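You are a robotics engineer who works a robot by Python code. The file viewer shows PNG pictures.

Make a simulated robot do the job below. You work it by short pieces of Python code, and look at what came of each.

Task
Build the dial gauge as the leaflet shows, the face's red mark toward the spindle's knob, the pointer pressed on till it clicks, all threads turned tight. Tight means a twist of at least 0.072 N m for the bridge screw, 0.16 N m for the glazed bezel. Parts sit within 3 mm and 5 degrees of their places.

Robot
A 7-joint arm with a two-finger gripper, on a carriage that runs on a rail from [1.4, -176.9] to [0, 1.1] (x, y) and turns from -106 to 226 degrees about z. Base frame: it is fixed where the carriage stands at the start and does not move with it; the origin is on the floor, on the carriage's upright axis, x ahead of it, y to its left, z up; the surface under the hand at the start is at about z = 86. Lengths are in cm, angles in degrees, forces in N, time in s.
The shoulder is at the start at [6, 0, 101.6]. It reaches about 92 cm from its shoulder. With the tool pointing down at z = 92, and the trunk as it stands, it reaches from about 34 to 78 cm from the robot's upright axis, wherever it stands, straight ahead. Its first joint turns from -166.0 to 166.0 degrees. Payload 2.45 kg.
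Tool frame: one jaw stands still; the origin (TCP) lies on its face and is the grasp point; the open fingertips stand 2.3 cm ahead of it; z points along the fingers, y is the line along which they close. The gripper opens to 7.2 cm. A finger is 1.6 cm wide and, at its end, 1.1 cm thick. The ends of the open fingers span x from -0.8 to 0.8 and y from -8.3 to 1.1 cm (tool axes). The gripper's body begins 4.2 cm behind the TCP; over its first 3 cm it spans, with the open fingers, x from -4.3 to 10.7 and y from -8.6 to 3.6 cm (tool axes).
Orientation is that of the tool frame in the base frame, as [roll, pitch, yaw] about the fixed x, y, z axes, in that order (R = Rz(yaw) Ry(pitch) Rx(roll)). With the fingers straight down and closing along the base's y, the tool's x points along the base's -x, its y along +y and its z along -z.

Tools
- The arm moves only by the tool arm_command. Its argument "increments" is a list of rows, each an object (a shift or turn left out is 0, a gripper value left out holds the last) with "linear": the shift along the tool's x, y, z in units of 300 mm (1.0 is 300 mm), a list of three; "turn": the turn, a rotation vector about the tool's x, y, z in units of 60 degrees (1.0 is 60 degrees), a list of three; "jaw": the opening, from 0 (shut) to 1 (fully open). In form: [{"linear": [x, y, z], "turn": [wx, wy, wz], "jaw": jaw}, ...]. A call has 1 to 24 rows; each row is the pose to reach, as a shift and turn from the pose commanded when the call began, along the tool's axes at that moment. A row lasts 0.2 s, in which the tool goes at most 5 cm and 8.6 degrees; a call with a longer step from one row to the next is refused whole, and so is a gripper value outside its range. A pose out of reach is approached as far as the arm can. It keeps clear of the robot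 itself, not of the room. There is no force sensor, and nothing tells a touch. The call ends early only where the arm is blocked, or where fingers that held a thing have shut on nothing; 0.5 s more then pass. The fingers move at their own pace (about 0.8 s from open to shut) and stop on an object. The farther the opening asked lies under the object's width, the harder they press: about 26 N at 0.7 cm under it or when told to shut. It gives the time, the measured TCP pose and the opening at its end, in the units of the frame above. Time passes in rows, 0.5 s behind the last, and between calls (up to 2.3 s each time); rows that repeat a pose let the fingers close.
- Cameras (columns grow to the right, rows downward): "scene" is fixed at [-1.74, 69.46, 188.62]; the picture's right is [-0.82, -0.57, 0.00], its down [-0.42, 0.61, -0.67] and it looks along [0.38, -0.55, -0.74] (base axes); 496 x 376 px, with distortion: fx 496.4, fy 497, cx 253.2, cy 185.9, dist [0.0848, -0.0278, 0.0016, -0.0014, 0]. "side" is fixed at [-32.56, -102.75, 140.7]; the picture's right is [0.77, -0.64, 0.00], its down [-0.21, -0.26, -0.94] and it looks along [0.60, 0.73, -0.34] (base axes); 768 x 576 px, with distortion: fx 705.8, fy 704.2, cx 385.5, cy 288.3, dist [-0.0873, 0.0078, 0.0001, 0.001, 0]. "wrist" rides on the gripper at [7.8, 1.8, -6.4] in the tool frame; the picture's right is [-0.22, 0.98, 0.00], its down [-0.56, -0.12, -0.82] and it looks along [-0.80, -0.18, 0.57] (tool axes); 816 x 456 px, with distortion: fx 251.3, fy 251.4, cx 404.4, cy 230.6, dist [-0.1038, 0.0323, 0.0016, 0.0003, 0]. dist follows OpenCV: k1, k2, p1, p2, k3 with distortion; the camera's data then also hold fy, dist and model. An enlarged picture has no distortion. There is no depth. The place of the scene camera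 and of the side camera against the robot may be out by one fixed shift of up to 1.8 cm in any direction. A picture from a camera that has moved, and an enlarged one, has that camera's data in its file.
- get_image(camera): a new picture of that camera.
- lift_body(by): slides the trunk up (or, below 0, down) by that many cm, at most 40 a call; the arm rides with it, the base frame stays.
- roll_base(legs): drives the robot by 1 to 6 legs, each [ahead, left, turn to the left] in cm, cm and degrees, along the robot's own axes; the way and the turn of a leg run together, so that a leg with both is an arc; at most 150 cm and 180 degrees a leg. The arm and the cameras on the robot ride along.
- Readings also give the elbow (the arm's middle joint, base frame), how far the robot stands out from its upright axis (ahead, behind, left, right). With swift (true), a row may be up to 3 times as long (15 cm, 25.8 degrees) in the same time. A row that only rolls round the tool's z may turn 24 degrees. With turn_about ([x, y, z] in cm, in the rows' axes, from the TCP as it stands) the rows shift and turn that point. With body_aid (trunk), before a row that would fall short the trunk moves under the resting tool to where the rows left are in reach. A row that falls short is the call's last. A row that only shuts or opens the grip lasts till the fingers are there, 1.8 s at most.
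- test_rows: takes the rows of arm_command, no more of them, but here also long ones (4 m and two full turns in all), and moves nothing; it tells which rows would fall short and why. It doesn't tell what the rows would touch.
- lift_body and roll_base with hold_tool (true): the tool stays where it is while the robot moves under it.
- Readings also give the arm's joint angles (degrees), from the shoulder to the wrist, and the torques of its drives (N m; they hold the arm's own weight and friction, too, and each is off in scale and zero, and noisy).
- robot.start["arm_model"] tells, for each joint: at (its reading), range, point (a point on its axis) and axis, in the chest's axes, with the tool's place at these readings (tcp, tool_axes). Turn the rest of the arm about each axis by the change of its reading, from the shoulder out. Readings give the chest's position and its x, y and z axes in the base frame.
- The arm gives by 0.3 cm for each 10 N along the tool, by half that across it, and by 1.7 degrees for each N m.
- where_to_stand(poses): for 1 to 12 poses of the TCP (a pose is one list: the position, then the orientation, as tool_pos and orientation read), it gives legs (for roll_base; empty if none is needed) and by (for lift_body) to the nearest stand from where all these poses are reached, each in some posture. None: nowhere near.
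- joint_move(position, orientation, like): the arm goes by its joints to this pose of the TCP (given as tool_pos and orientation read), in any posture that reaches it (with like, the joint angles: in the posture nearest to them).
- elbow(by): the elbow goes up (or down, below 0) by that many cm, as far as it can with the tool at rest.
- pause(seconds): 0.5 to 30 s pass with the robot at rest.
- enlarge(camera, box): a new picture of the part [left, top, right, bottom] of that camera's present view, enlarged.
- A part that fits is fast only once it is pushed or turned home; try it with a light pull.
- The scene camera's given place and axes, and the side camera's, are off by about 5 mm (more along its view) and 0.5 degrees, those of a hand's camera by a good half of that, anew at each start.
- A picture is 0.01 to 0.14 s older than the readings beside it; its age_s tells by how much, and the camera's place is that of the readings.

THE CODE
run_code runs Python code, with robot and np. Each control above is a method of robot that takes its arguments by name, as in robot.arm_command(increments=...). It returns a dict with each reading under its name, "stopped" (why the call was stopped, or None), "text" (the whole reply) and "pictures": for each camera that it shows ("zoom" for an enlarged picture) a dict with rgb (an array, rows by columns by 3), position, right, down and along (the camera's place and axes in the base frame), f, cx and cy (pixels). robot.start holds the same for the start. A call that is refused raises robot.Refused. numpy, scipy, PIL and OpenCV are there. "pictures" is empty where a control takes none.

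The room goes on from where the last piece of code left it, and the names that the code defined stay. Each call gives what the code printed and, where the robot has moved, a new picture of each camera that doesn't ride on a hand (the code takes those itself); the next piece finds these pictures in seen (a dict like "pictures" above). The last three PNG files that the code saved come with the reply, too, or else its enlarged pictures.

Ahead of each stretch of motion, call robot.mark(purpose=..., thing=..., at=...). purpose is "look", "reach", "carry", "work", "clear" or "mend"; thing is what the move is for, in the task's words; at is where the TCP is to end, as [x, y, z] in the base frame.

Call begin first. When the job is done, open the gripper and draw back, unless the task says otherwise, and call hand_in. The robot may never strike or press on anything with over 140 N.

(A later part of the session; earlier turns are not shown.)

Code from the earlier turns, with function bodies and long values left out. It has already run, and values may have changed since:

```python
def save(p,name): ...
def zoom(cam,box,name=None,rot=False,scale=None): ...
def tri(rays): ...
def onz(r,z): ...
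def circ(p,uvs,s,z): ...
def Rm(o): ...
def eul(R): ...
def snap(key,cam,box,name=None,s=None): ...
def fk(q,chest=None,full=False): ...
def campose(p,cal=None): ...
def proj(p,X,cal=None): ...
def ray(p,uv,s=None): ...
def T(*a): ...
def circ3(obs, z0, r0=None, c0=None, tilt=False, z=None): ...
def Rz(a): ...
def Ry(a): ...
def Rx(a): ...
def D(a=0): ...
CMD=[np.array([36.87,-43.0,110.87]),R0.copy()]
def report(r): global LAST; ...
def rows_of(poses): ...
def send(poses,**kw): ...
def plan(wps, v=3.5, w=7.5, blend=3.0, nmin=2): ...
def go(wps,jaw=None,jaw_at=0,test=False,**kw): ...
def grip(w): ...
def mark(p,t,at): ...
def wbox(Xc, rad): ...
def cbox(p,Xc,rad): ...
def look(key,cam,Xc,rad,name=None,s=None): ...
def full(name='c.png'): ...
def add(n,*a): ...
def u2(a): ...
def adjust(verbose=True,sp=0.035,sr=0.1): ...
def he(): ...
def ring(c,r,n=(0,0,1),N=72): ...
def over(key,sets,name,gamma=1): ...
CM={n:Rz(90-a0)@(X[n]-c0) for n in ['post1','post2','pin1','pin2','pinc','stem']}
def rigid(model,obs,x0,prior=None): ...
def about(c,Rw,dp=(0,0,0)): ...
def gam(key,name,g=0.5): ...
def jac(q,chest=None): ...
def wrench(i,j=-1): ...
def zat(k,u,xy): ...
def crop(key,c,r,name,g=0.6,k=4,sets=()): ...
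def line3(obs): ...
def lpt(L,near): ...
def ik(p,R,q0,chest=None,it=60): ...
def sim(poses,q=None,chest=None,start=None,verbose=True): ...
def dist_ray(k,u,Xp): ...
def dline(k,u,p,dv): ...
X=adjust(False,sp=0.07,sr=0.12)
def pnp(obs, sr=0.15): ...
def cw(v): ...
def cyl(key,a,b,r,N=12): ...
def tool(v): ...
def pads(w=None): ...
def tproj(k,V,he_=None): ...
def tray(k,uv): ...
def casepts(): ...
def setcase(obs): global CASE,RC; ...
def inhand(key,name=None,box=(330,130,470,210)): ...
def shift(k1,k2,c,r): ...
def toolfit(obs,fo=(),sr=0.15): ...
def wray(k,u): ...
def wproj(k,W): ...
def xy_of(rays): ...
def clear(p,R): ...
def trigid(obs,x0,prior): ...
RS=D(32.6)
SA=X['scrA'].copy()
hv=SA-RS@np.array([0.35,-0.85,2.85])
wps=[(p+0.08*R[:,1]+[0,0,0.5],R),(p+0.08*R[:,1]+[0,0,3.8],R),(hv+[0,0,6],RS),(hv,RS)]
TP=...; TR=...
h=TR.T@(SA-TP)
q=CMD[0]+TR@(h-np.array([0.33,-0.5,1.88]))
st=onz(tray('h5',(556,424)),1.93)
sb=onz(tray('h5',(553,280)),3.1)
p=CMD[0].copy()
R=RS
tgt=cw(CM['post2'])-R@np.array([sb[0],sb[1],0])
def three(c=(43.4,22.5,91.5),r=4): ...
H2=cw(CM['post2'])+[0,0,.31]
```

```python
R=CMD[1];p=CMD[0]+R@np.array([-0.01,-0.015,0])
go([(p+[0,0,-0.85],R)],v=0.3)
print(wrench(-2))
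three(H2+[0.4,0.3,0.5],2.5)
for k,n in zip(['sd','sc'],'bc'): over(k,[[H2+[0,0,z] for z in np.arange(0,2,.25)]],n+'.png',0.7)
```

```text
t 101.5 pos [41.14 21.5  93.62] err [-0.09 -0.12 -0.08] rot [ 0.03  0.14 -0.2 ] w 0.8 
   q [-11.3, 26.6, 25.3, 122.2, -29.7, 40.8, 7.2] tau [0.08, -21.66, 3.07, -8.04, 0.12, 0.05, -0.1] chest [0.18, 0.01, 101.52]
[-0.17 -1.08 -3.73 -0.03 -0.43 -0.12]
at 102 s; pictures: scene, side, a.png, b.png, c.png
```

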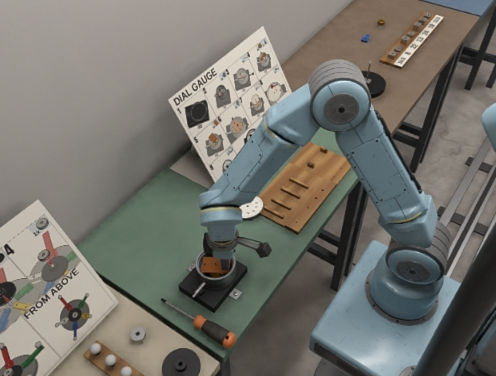

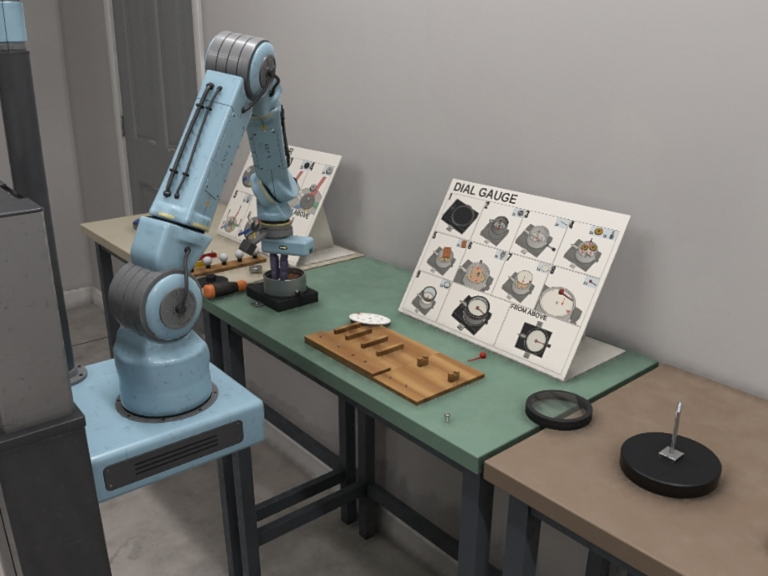

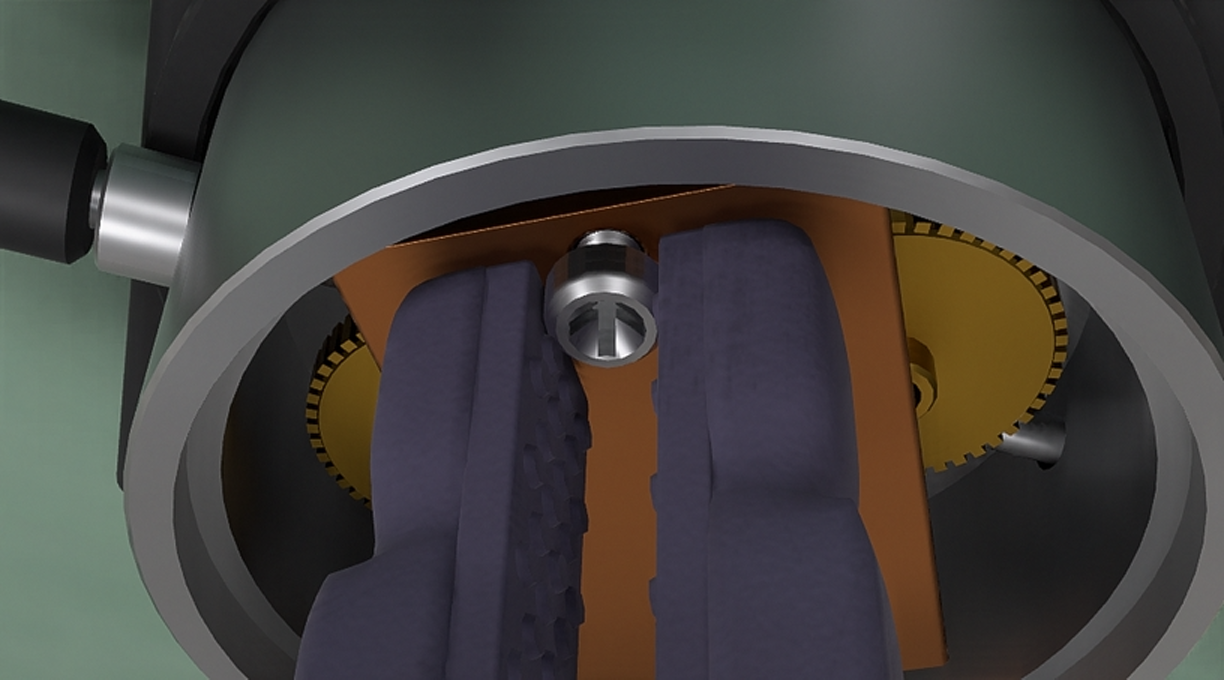

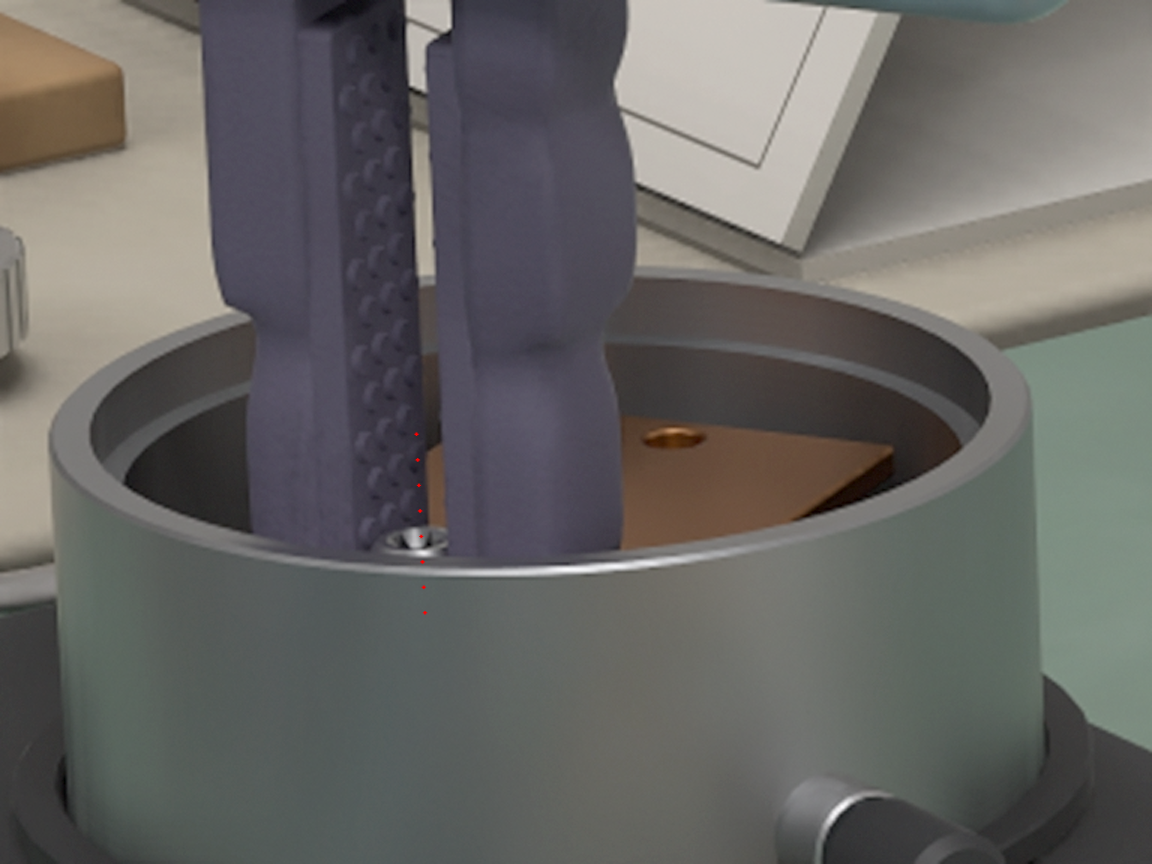

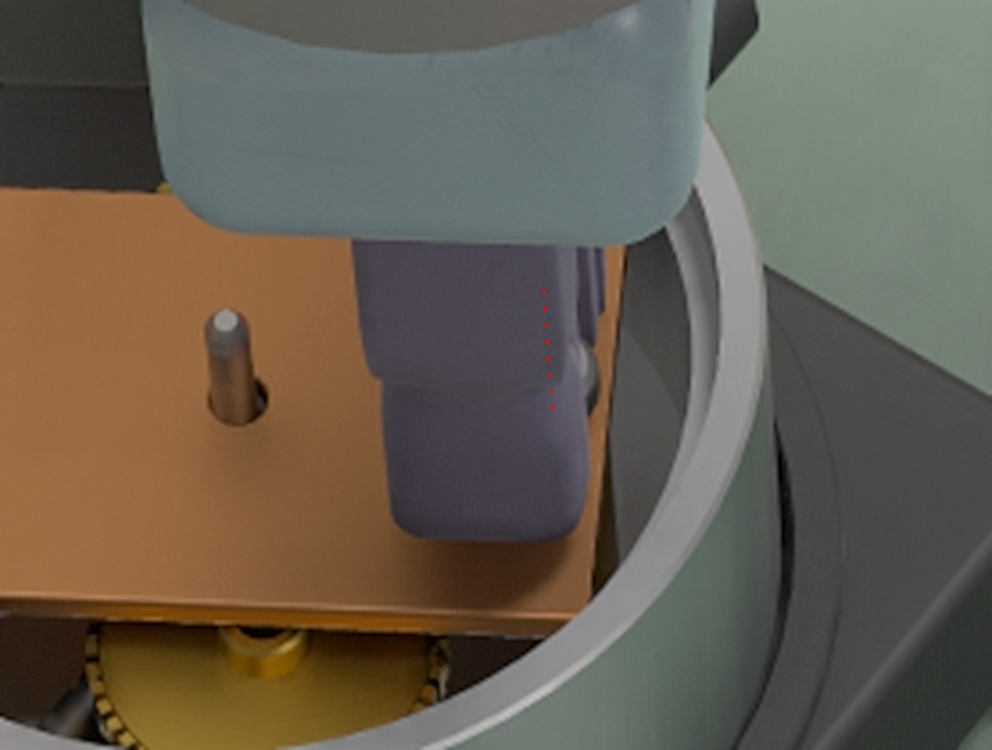

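```python
R=CMD[1];p=CMD[0].copy();ax_=p+R@np.array([0.32,-0.44,0])
mark('work','bridge screw',p+[0,0,-0.25])
send([[p+[0,0,-0.2],R]]);print(wrench(-3))
look('sdA','side',(43.5,22,92),3)
p1,R1=about(ax_,Rz(-8),(0,0,-0.02))
send([[p1,R1]]);print(wrench(-4))
three(H2+[0.4,0.3,0.5],2.5)
save(np.hstack([crop(k,(420,520),(70,60),None,0.7,4,[[H2+[0,0,z] for z in np.arange(0,2,.25)]]) for k in ('sdA','sd')]),'b.png')
```

```text
t 101.9 pos [41.13 21.5  93.62] err [-0.1  -0.12  0.12] rot [ 0.03  0.14 -0.2 ] w 0.8 
   q [-11.4, 26.7, 25.2, 122.2, -29.8, 40.7, 7.4] tau [0.05, -18.39, 2.27, -6.85, -0.01, -0.02, -0.04] chest [0.15, -0.01, 101.54]
[-1.71 -1.96  4.94  0.29 -0.44 -0.06]
t 102.5 pos [41.28 21.54 93.66] err [-0.02 -0.07  0.18] rot [ 0.1   0.27 -0.1 ] w 0.8 
   q [-12.9, 26.4, 23.2, 122.1, -28.1, 40.3, 13.6] tau [-0.46, -19.54, 2.0, -7.43, 0.16, 0.16, -0.01] chest [0.16, -0.01, 101.54]
[-2.2  -1.7   1.6   0.21 -0.78 -0.02]
at 103 s; pictures: scene, side, a.png, c.png, b.png
```

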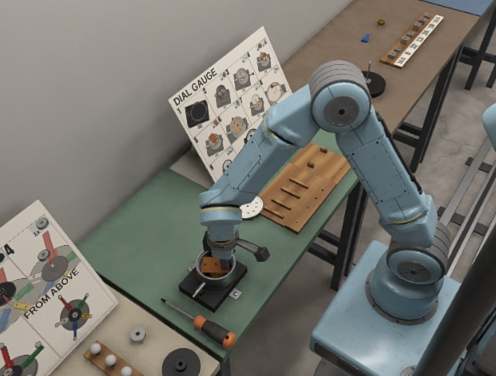

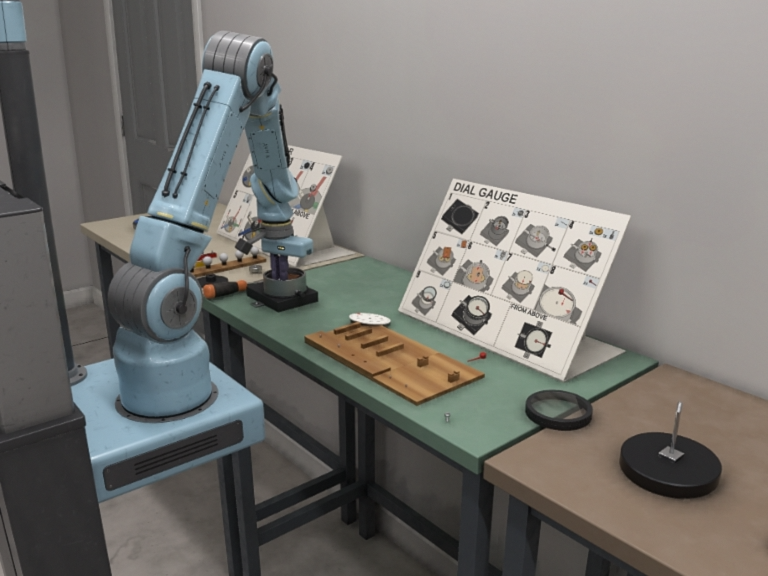

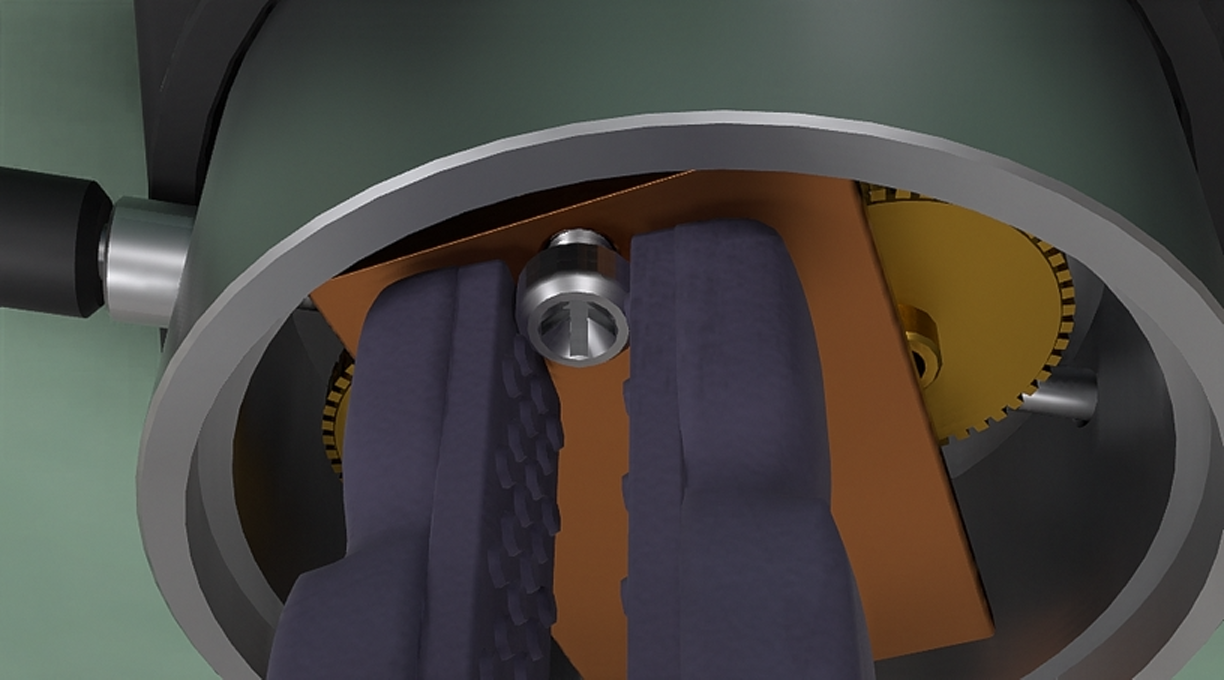

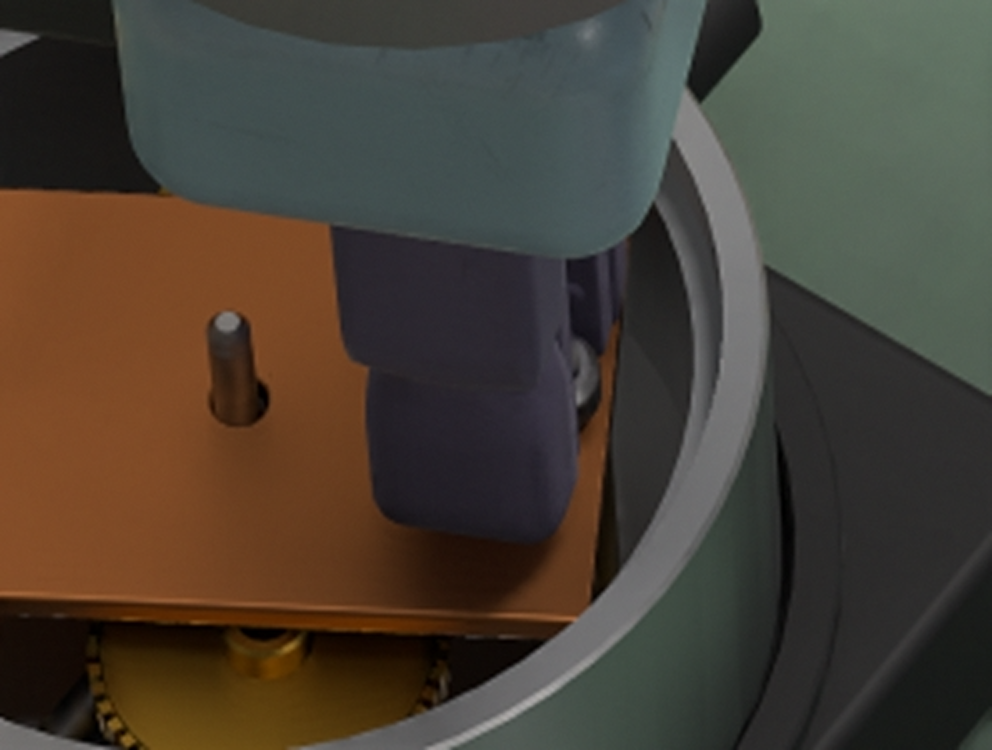

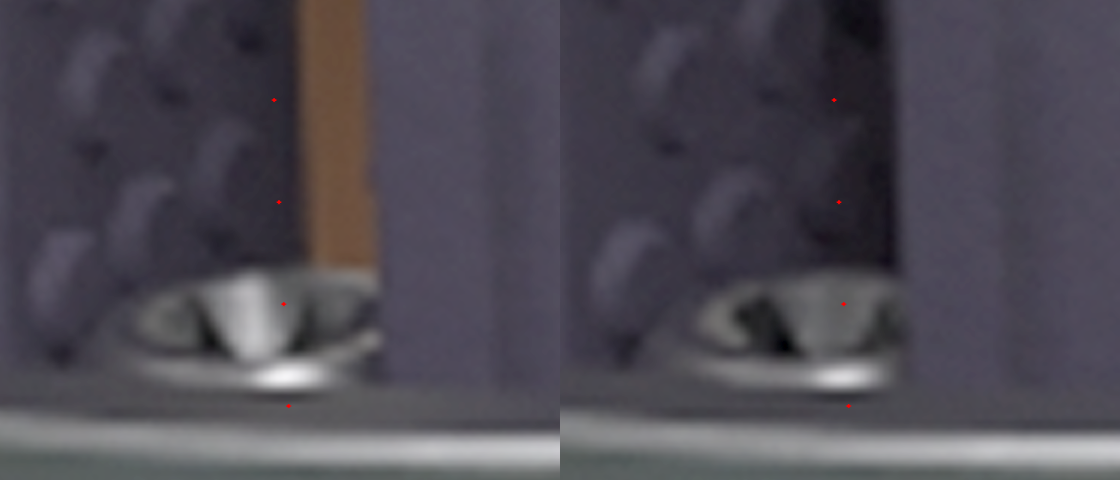

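```python
R=CMD[1];p=CMD[0].copy()
SB=X['scrB'].copy()
hv=SB-RS@np.array([-0.3,-0.85,2.85])
mark('clear','bridge screw',p+[0,0,3.8])
send([[p+[0,0,0.18],R,1.22],[p+[0,0,0.2],R,1.22]])
mark('reach','bridge screw',hv+[0,0,-0.95])
wps=[(p+0.1*R[:,1]+[0,0,0.6],R),(p+0.1*R[:,1]+[0,0,3.8],R),((42,-8,97.3),RS),(hv+[0,0,6],RS),(hv,RS)]
go(wps,jaw=1.75,jaw_at=0.3,v=4.4,blend=3)
look('w33','wrist',SB,2.0,'a.png');look('sd30','side',SB,3,'b.png');look('sc28','scene',(43.4,22.6,90.5),4.5,'c.png')
```

```text
t 103.4 pos [41.29 21.59 93.72] err [-0.01 -0.02  0.04] rot [ 0.1   0.27 -0.1 ] w 1.18 
   q [-12.8, 26.1, 23.3, 122.3, -28.0, 40.4, 13.5] tau [0.2, -20.51, 2.32, -7.7, -0.06, 0.11, -0.09] chest [0.16, -0.0, 101.54]
t 107.4 pos [ 33.8  -36.15  89.8 ] err [-0.01  0.13 -0.24] rot [0.25 0.16 0.1 ] w 1.78 
   q [62.8, 33.7, 13.7, 114.9, -23.7, 38.6, -82.3] tau [0.3, -25.19, 1.76, -7.46, 0.04, -0.22, 0.01] chest [0.16, -0.0, 101.53]
at 107 s; pictures: scene, side, a.png, b.png, c.png
```

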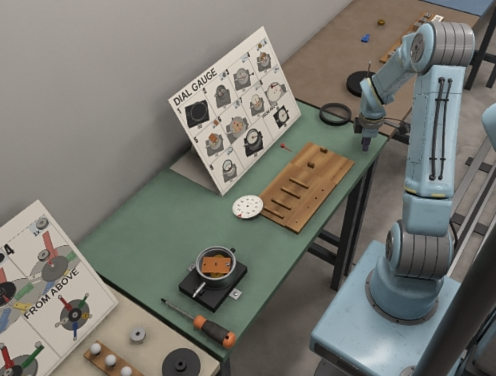

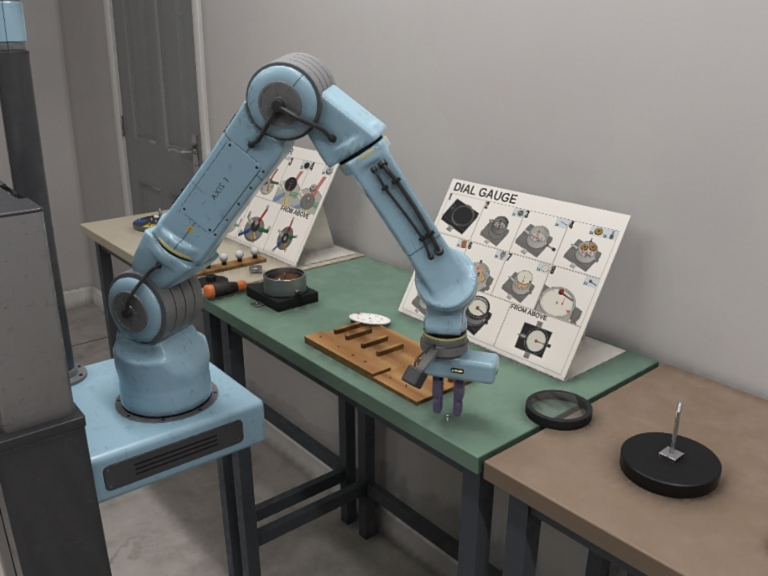

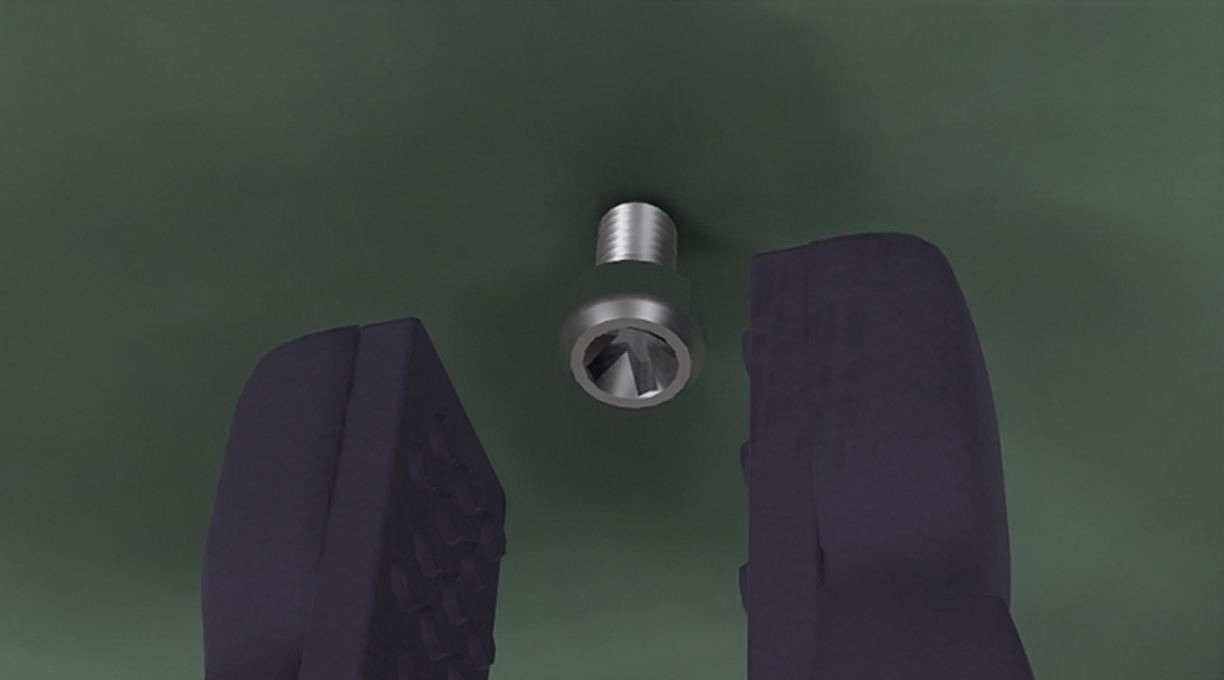

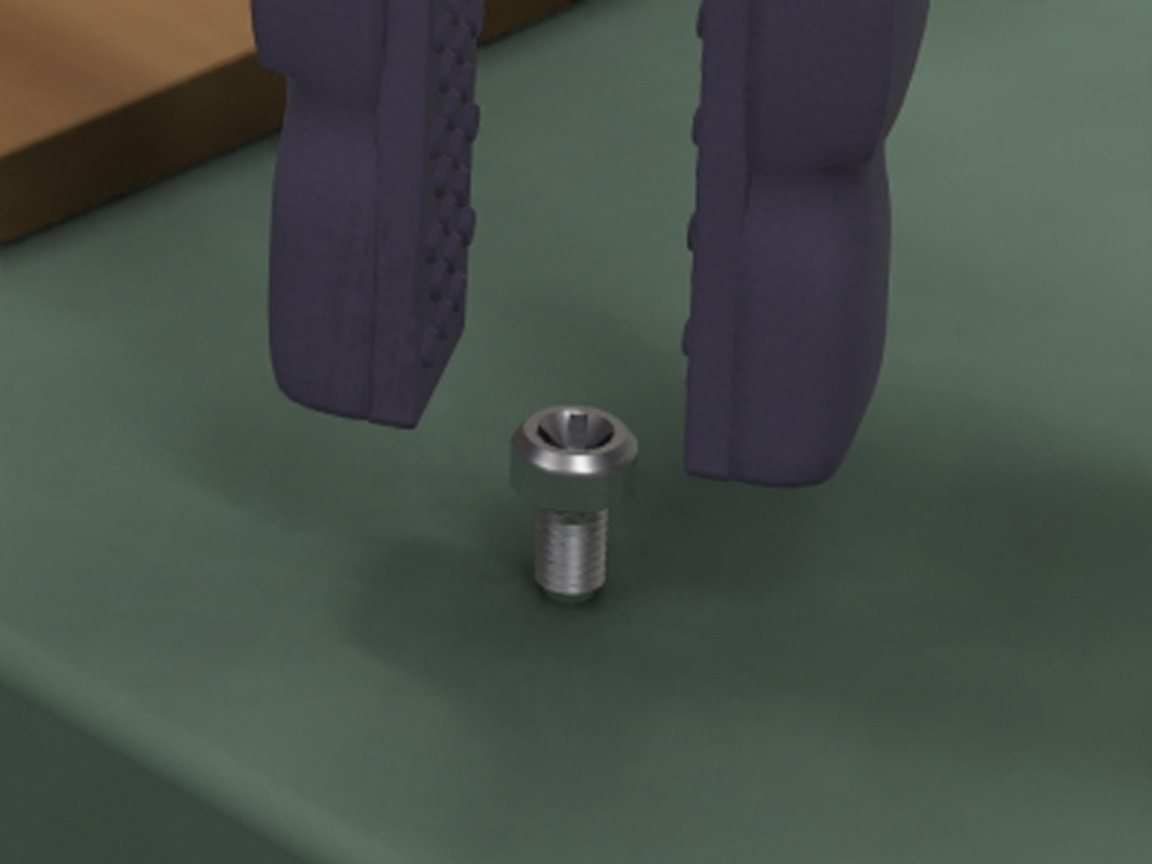

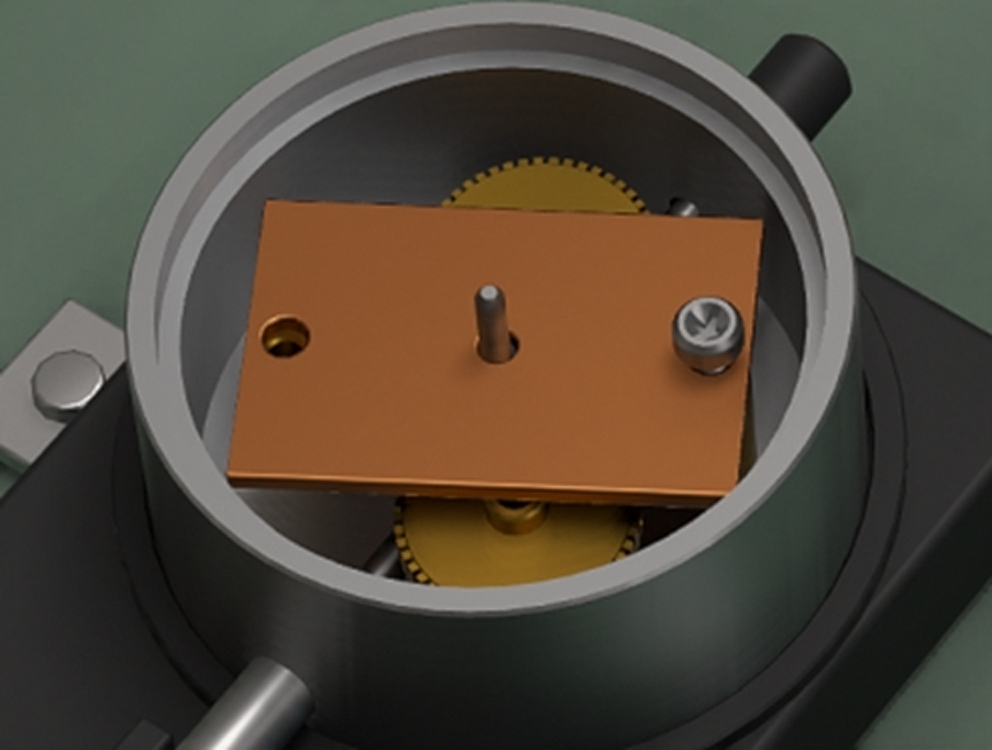

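```python
TP,TR=toolfit([(SB,'w33',(631,362))],[((.745,.07,2.3),'sd30',(414,428)),((-.745,.07,2.3),'sd30',(465,327)),((.745,-1.85,2.3),'sd30',(684,473))])
h=TR.T@(SB-TP);print(h,zat('sd30',(576,431),SB))
q=CMD[0]+TR@(h-np.array([-0.3,-0.53,1.88]))+0.5*(TP-CMD[0])*[0,0,1];R=CMD[1]
go([(q+0.1*R[:,1]+[0,0,0.3],R),(q,R)],v=0.5,blend=0.2)
inhand('h4','c.png')
grip(0)
inhand('h5','a.png');look('sd29','side',SB,3,'b.png')
```

```text
tool [ 33.899 -36.189  89.852] vs cmd [ 0.09   0.095 -0.188] [0.187 0.053 0.043] res [ 1.1 -1.2  2.1  0.2 -0.5  2.4 -3.3 -1.6]
[-0.17  -0.891  2.659] [ 34.524 -36.843  87.205]
t 108.6 pos [ 33.97 -36.73  89.06] err [ 0.08 -0.07 -0.11] rot [0.17 0.11 0.1 ] w 1.78 
   q [62.8, 34.8, 13.3, 114.4, -23.9, 37.8, -82.1] tau [-0.5, -24.44, 1.78, -8.25, 0.0, -0.08, -0.06] chest [0.17, -0.01, 101.53]
t 109.4 pos [ 33.97 -36.72  89.06] err [ 0.08 -0.06 -0.11] rot [0.17 0.11 0.1 ] w 0.79 
   q [62.8, 34.8, 13.3, 114.4, -23.9, 37.8, -82.1] tau [-0.09, -24.05, 2.27, -7.8, 0.05, -0.08, -0.04] chest [0.16, -0.0, 101.53]
at 109 s; pictures: scene, side, c.png, a.png, b.png
```

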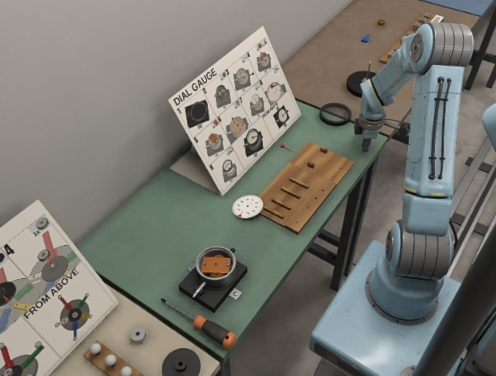

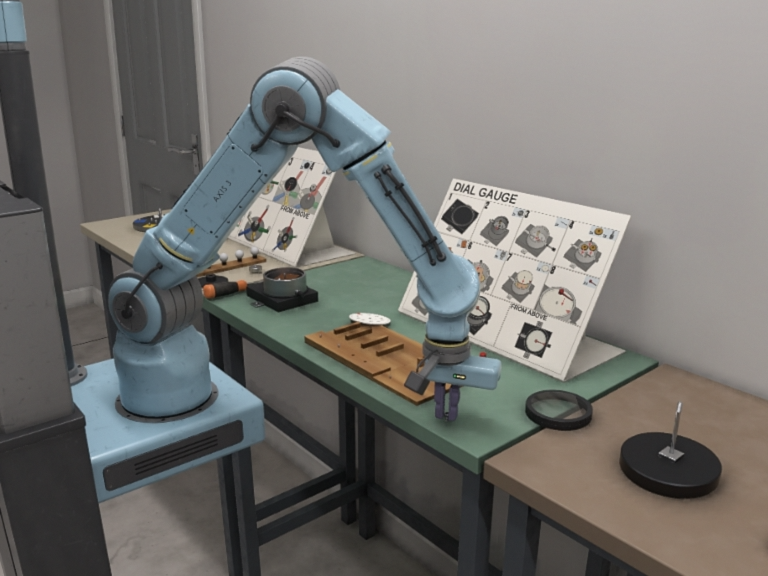

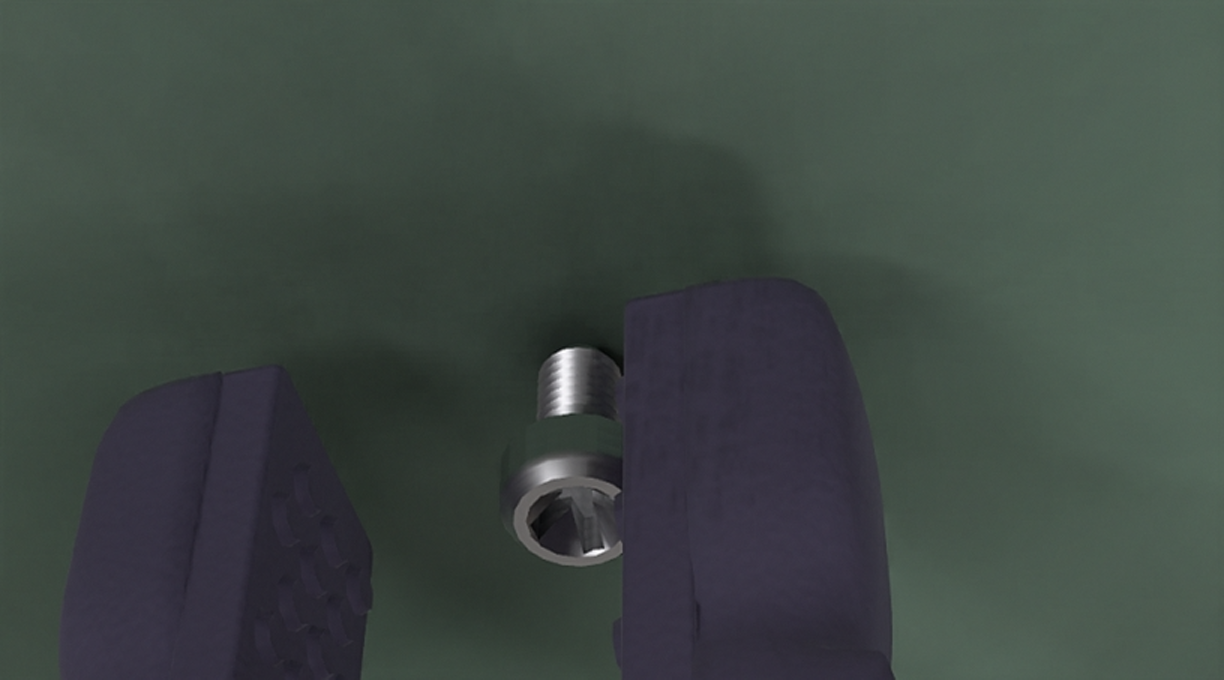

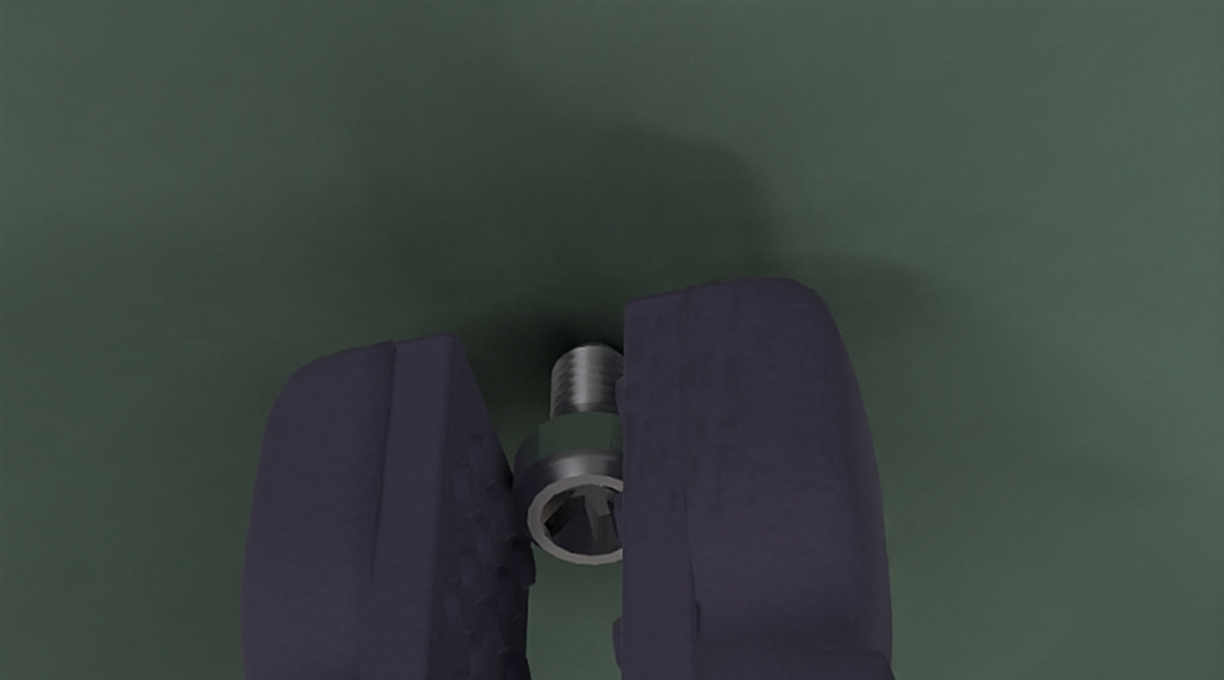

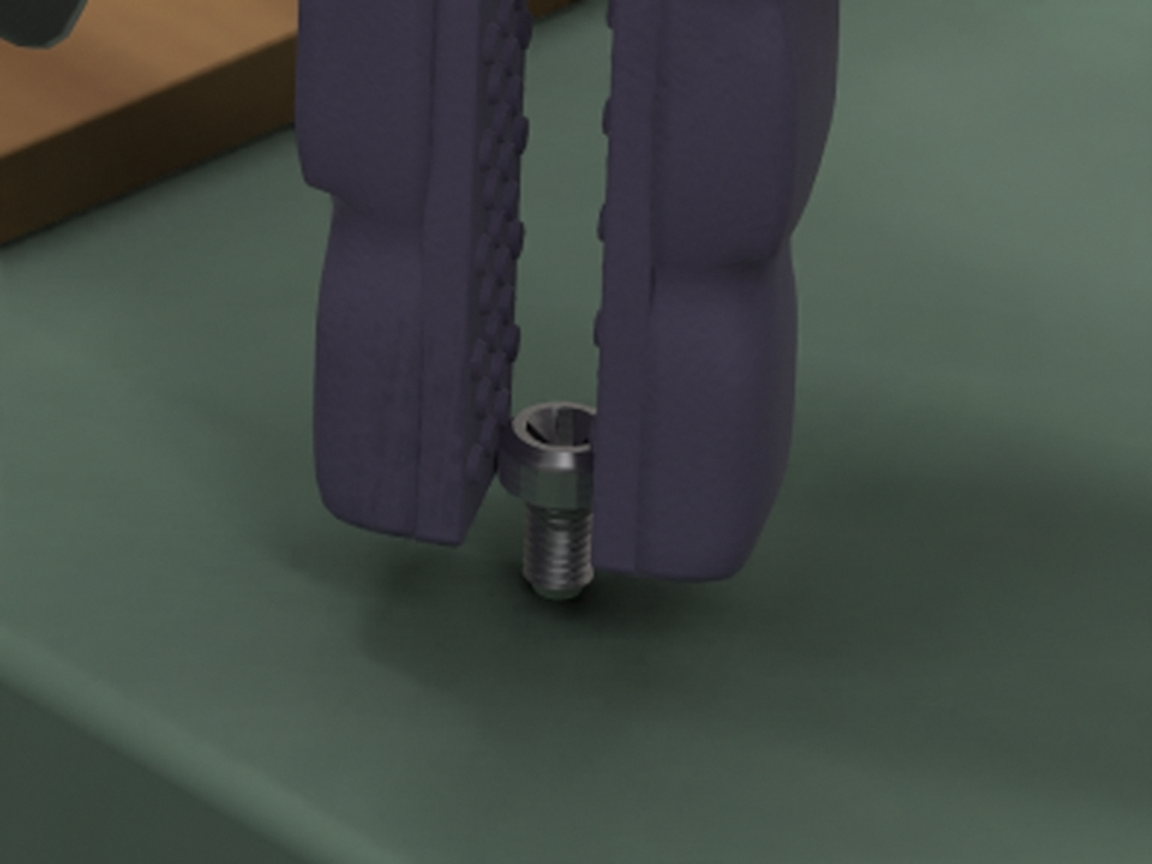

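```python
st=onz(tray('h5',(590,520)),1.86);sb=onz(tray('h5',(593,378)),3.03);print(st,sb)
H1=onz(ray('sc28',(285,336)),90.99);H2=onz(ray('sc28',(707,320)),91.7);print(H1,H2,cw(CM['post1']),cw(CM['post2']))
p=CMD[0].copy();R=RS
tgt=H1-R@np.array([sb[0],sb[1],0]);tgt[2]=0
mark('carry','bridge screw',tgt+[0,0,93.55])
go([(p+[0,0,7.3],R),(tgt+[0,0,97],R),(tgt+[0,0,94.5],R)],v=4.2,blend=1.5)
three(H1+[-0.4,-0.3,0.5],2.5)
for k,n in zip(['sd','sc'],'bc'): over(k,[[H1+[0,0,z] for z in np.arange(0,2,.25)]],n+'.png',0.7)
```

```text
[-0.383 -0.407  1.86 ] [-0.381 -0.406  3.03 ]
[45.738 23.918 90.99 ] [41.182 21.047 91.7  ] [45.741 23.975 90.678] [41.183 21.061 90.684]
t 113.6 pos [44.99 24.42 94.45] err [-0.21  0.37 -0.05] rot [0.11 0.19 0.1 ] w 0.79 
   q [-13.4, 30.5, 24.2, 112.5, -30.6, 47.5, 3.7] tau [-0.3, -24.17, 3.03, -8.06, -0.09, -0.02, -0.07] chest [0.06, -0.01, 101.59]
at 114 s; pictures: scene, side, a.png, b.png, c.png
```

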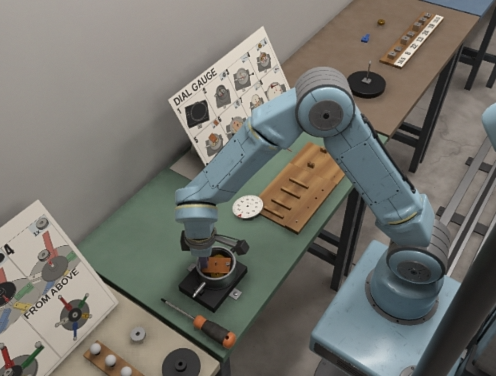

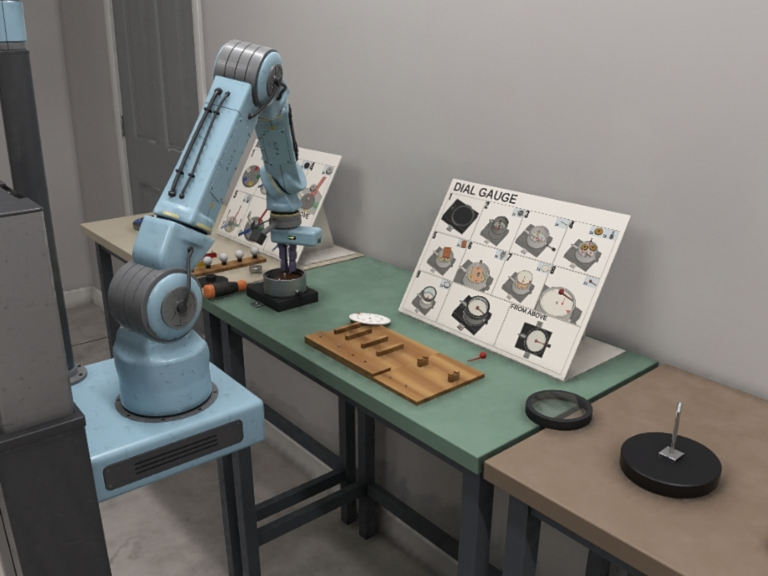

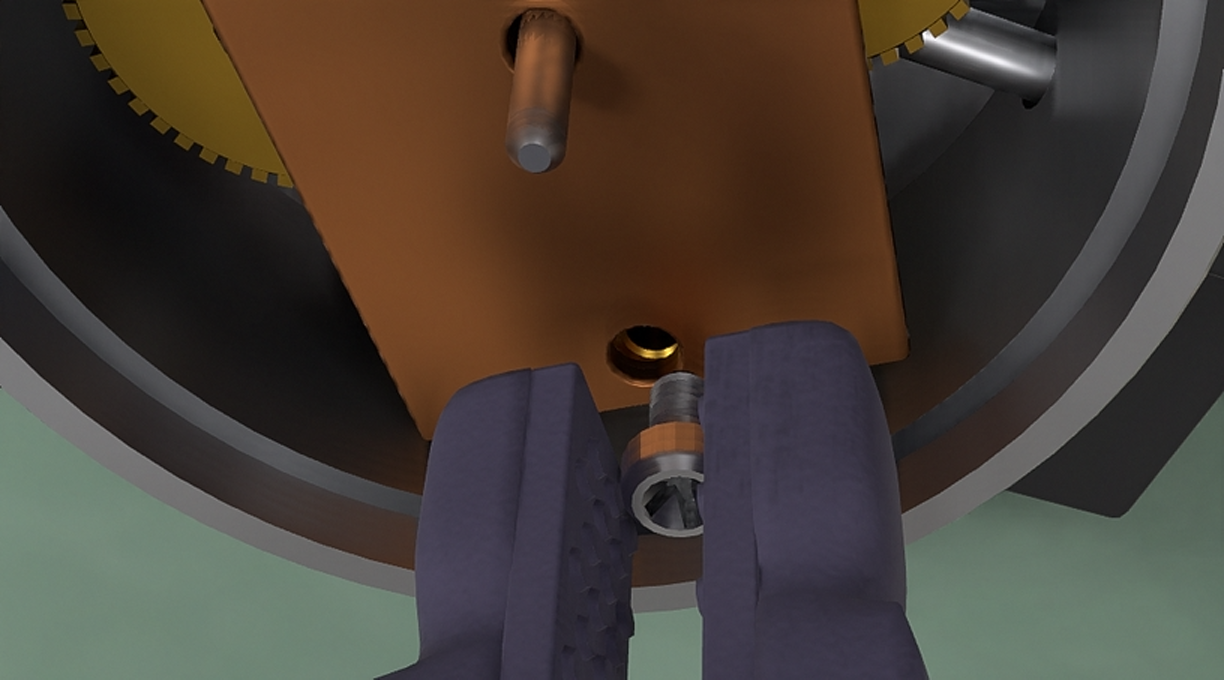

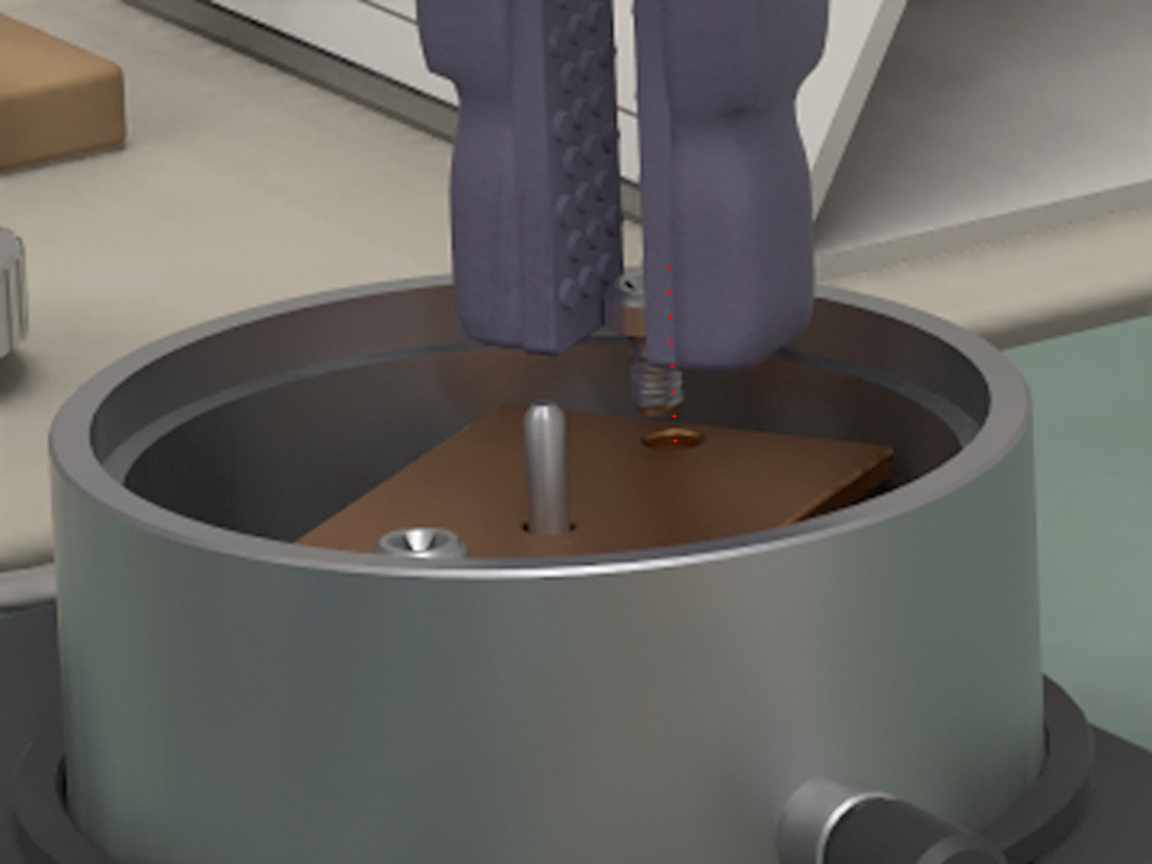

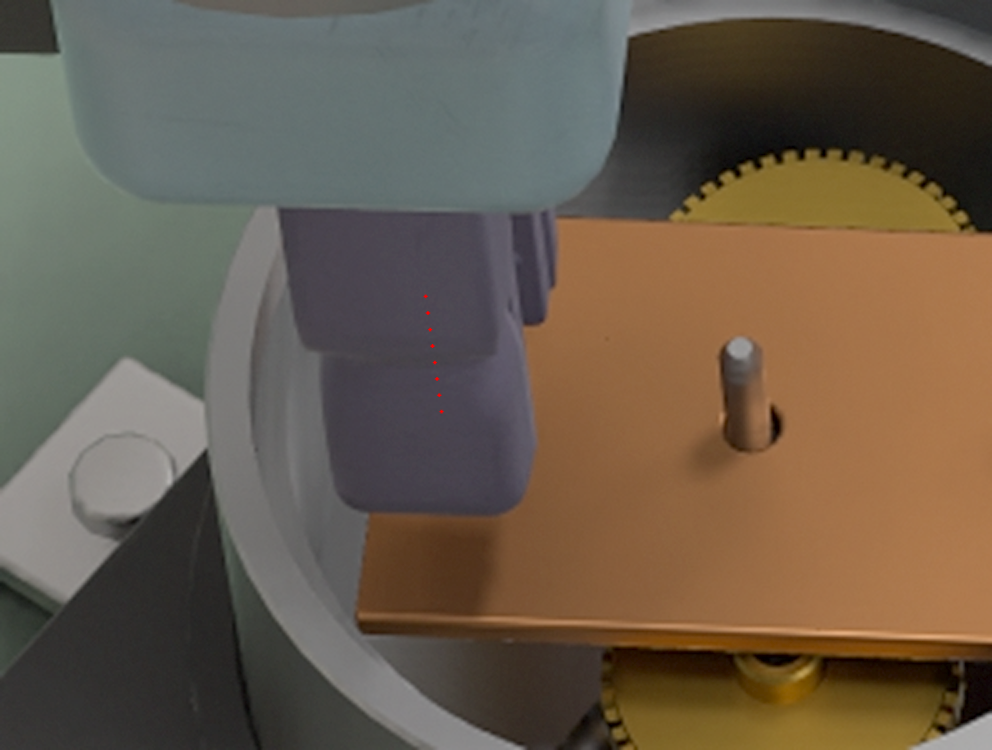

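```python
H1=T('sc28',(285,336),'sd',(673,438))[0];print(H1)
TP,TR=toolfit([(H1,'w',(645,356))],[((.745,.07,2.3),'sd',(556,353)),((.745,-.86,2.3),'sd',(647,362))])
e=tri([wray('w',(678,395)),ray('sd',(658,403))])[0]-H1;print(e,TP+TR@sb-H1)
R=CMD[1];p=CMD[0]-0.4*e*[1,1,0]+[0,0,-0.1]
go([(p,R)],v=0.3)
three(H1+[-0.4,-0.3,0.5],2.5)
for k,n in zip(['sd','sc'],'bc'): over(k,[[H1+[0,0,z] for z in np.arange(0,2,.25)]],n+'.png',0.7)
```

```text
[45.726 23.929 91.014]
tool [45.202 24.37  94.393] vs cmd [ 0.004  0.316 -0.107] [0.054 0.062 0.051] res [ 0.6 -0.3  0.7 -0.3 -1.3  0.5]
[0.048 0.303 0.276] [0.013 0.308 0.349]
t 114.2 pos [45.15 24.01 94.54] err [-0.03  0.08  0.14] rot [0.17 0.11 0.1 ] w 0.79 
   q [-13.1, 30.3, 24.3, 112.8, -30.6, 47.3, 3.4] tau [0.69, -23.31, 2.44, -7.96, 0.04, -0.1, -0.12] chest [0.05, -0.0, 101.58]
at 114 s; pictures: scene, side, a.png, b.png, c.png
```

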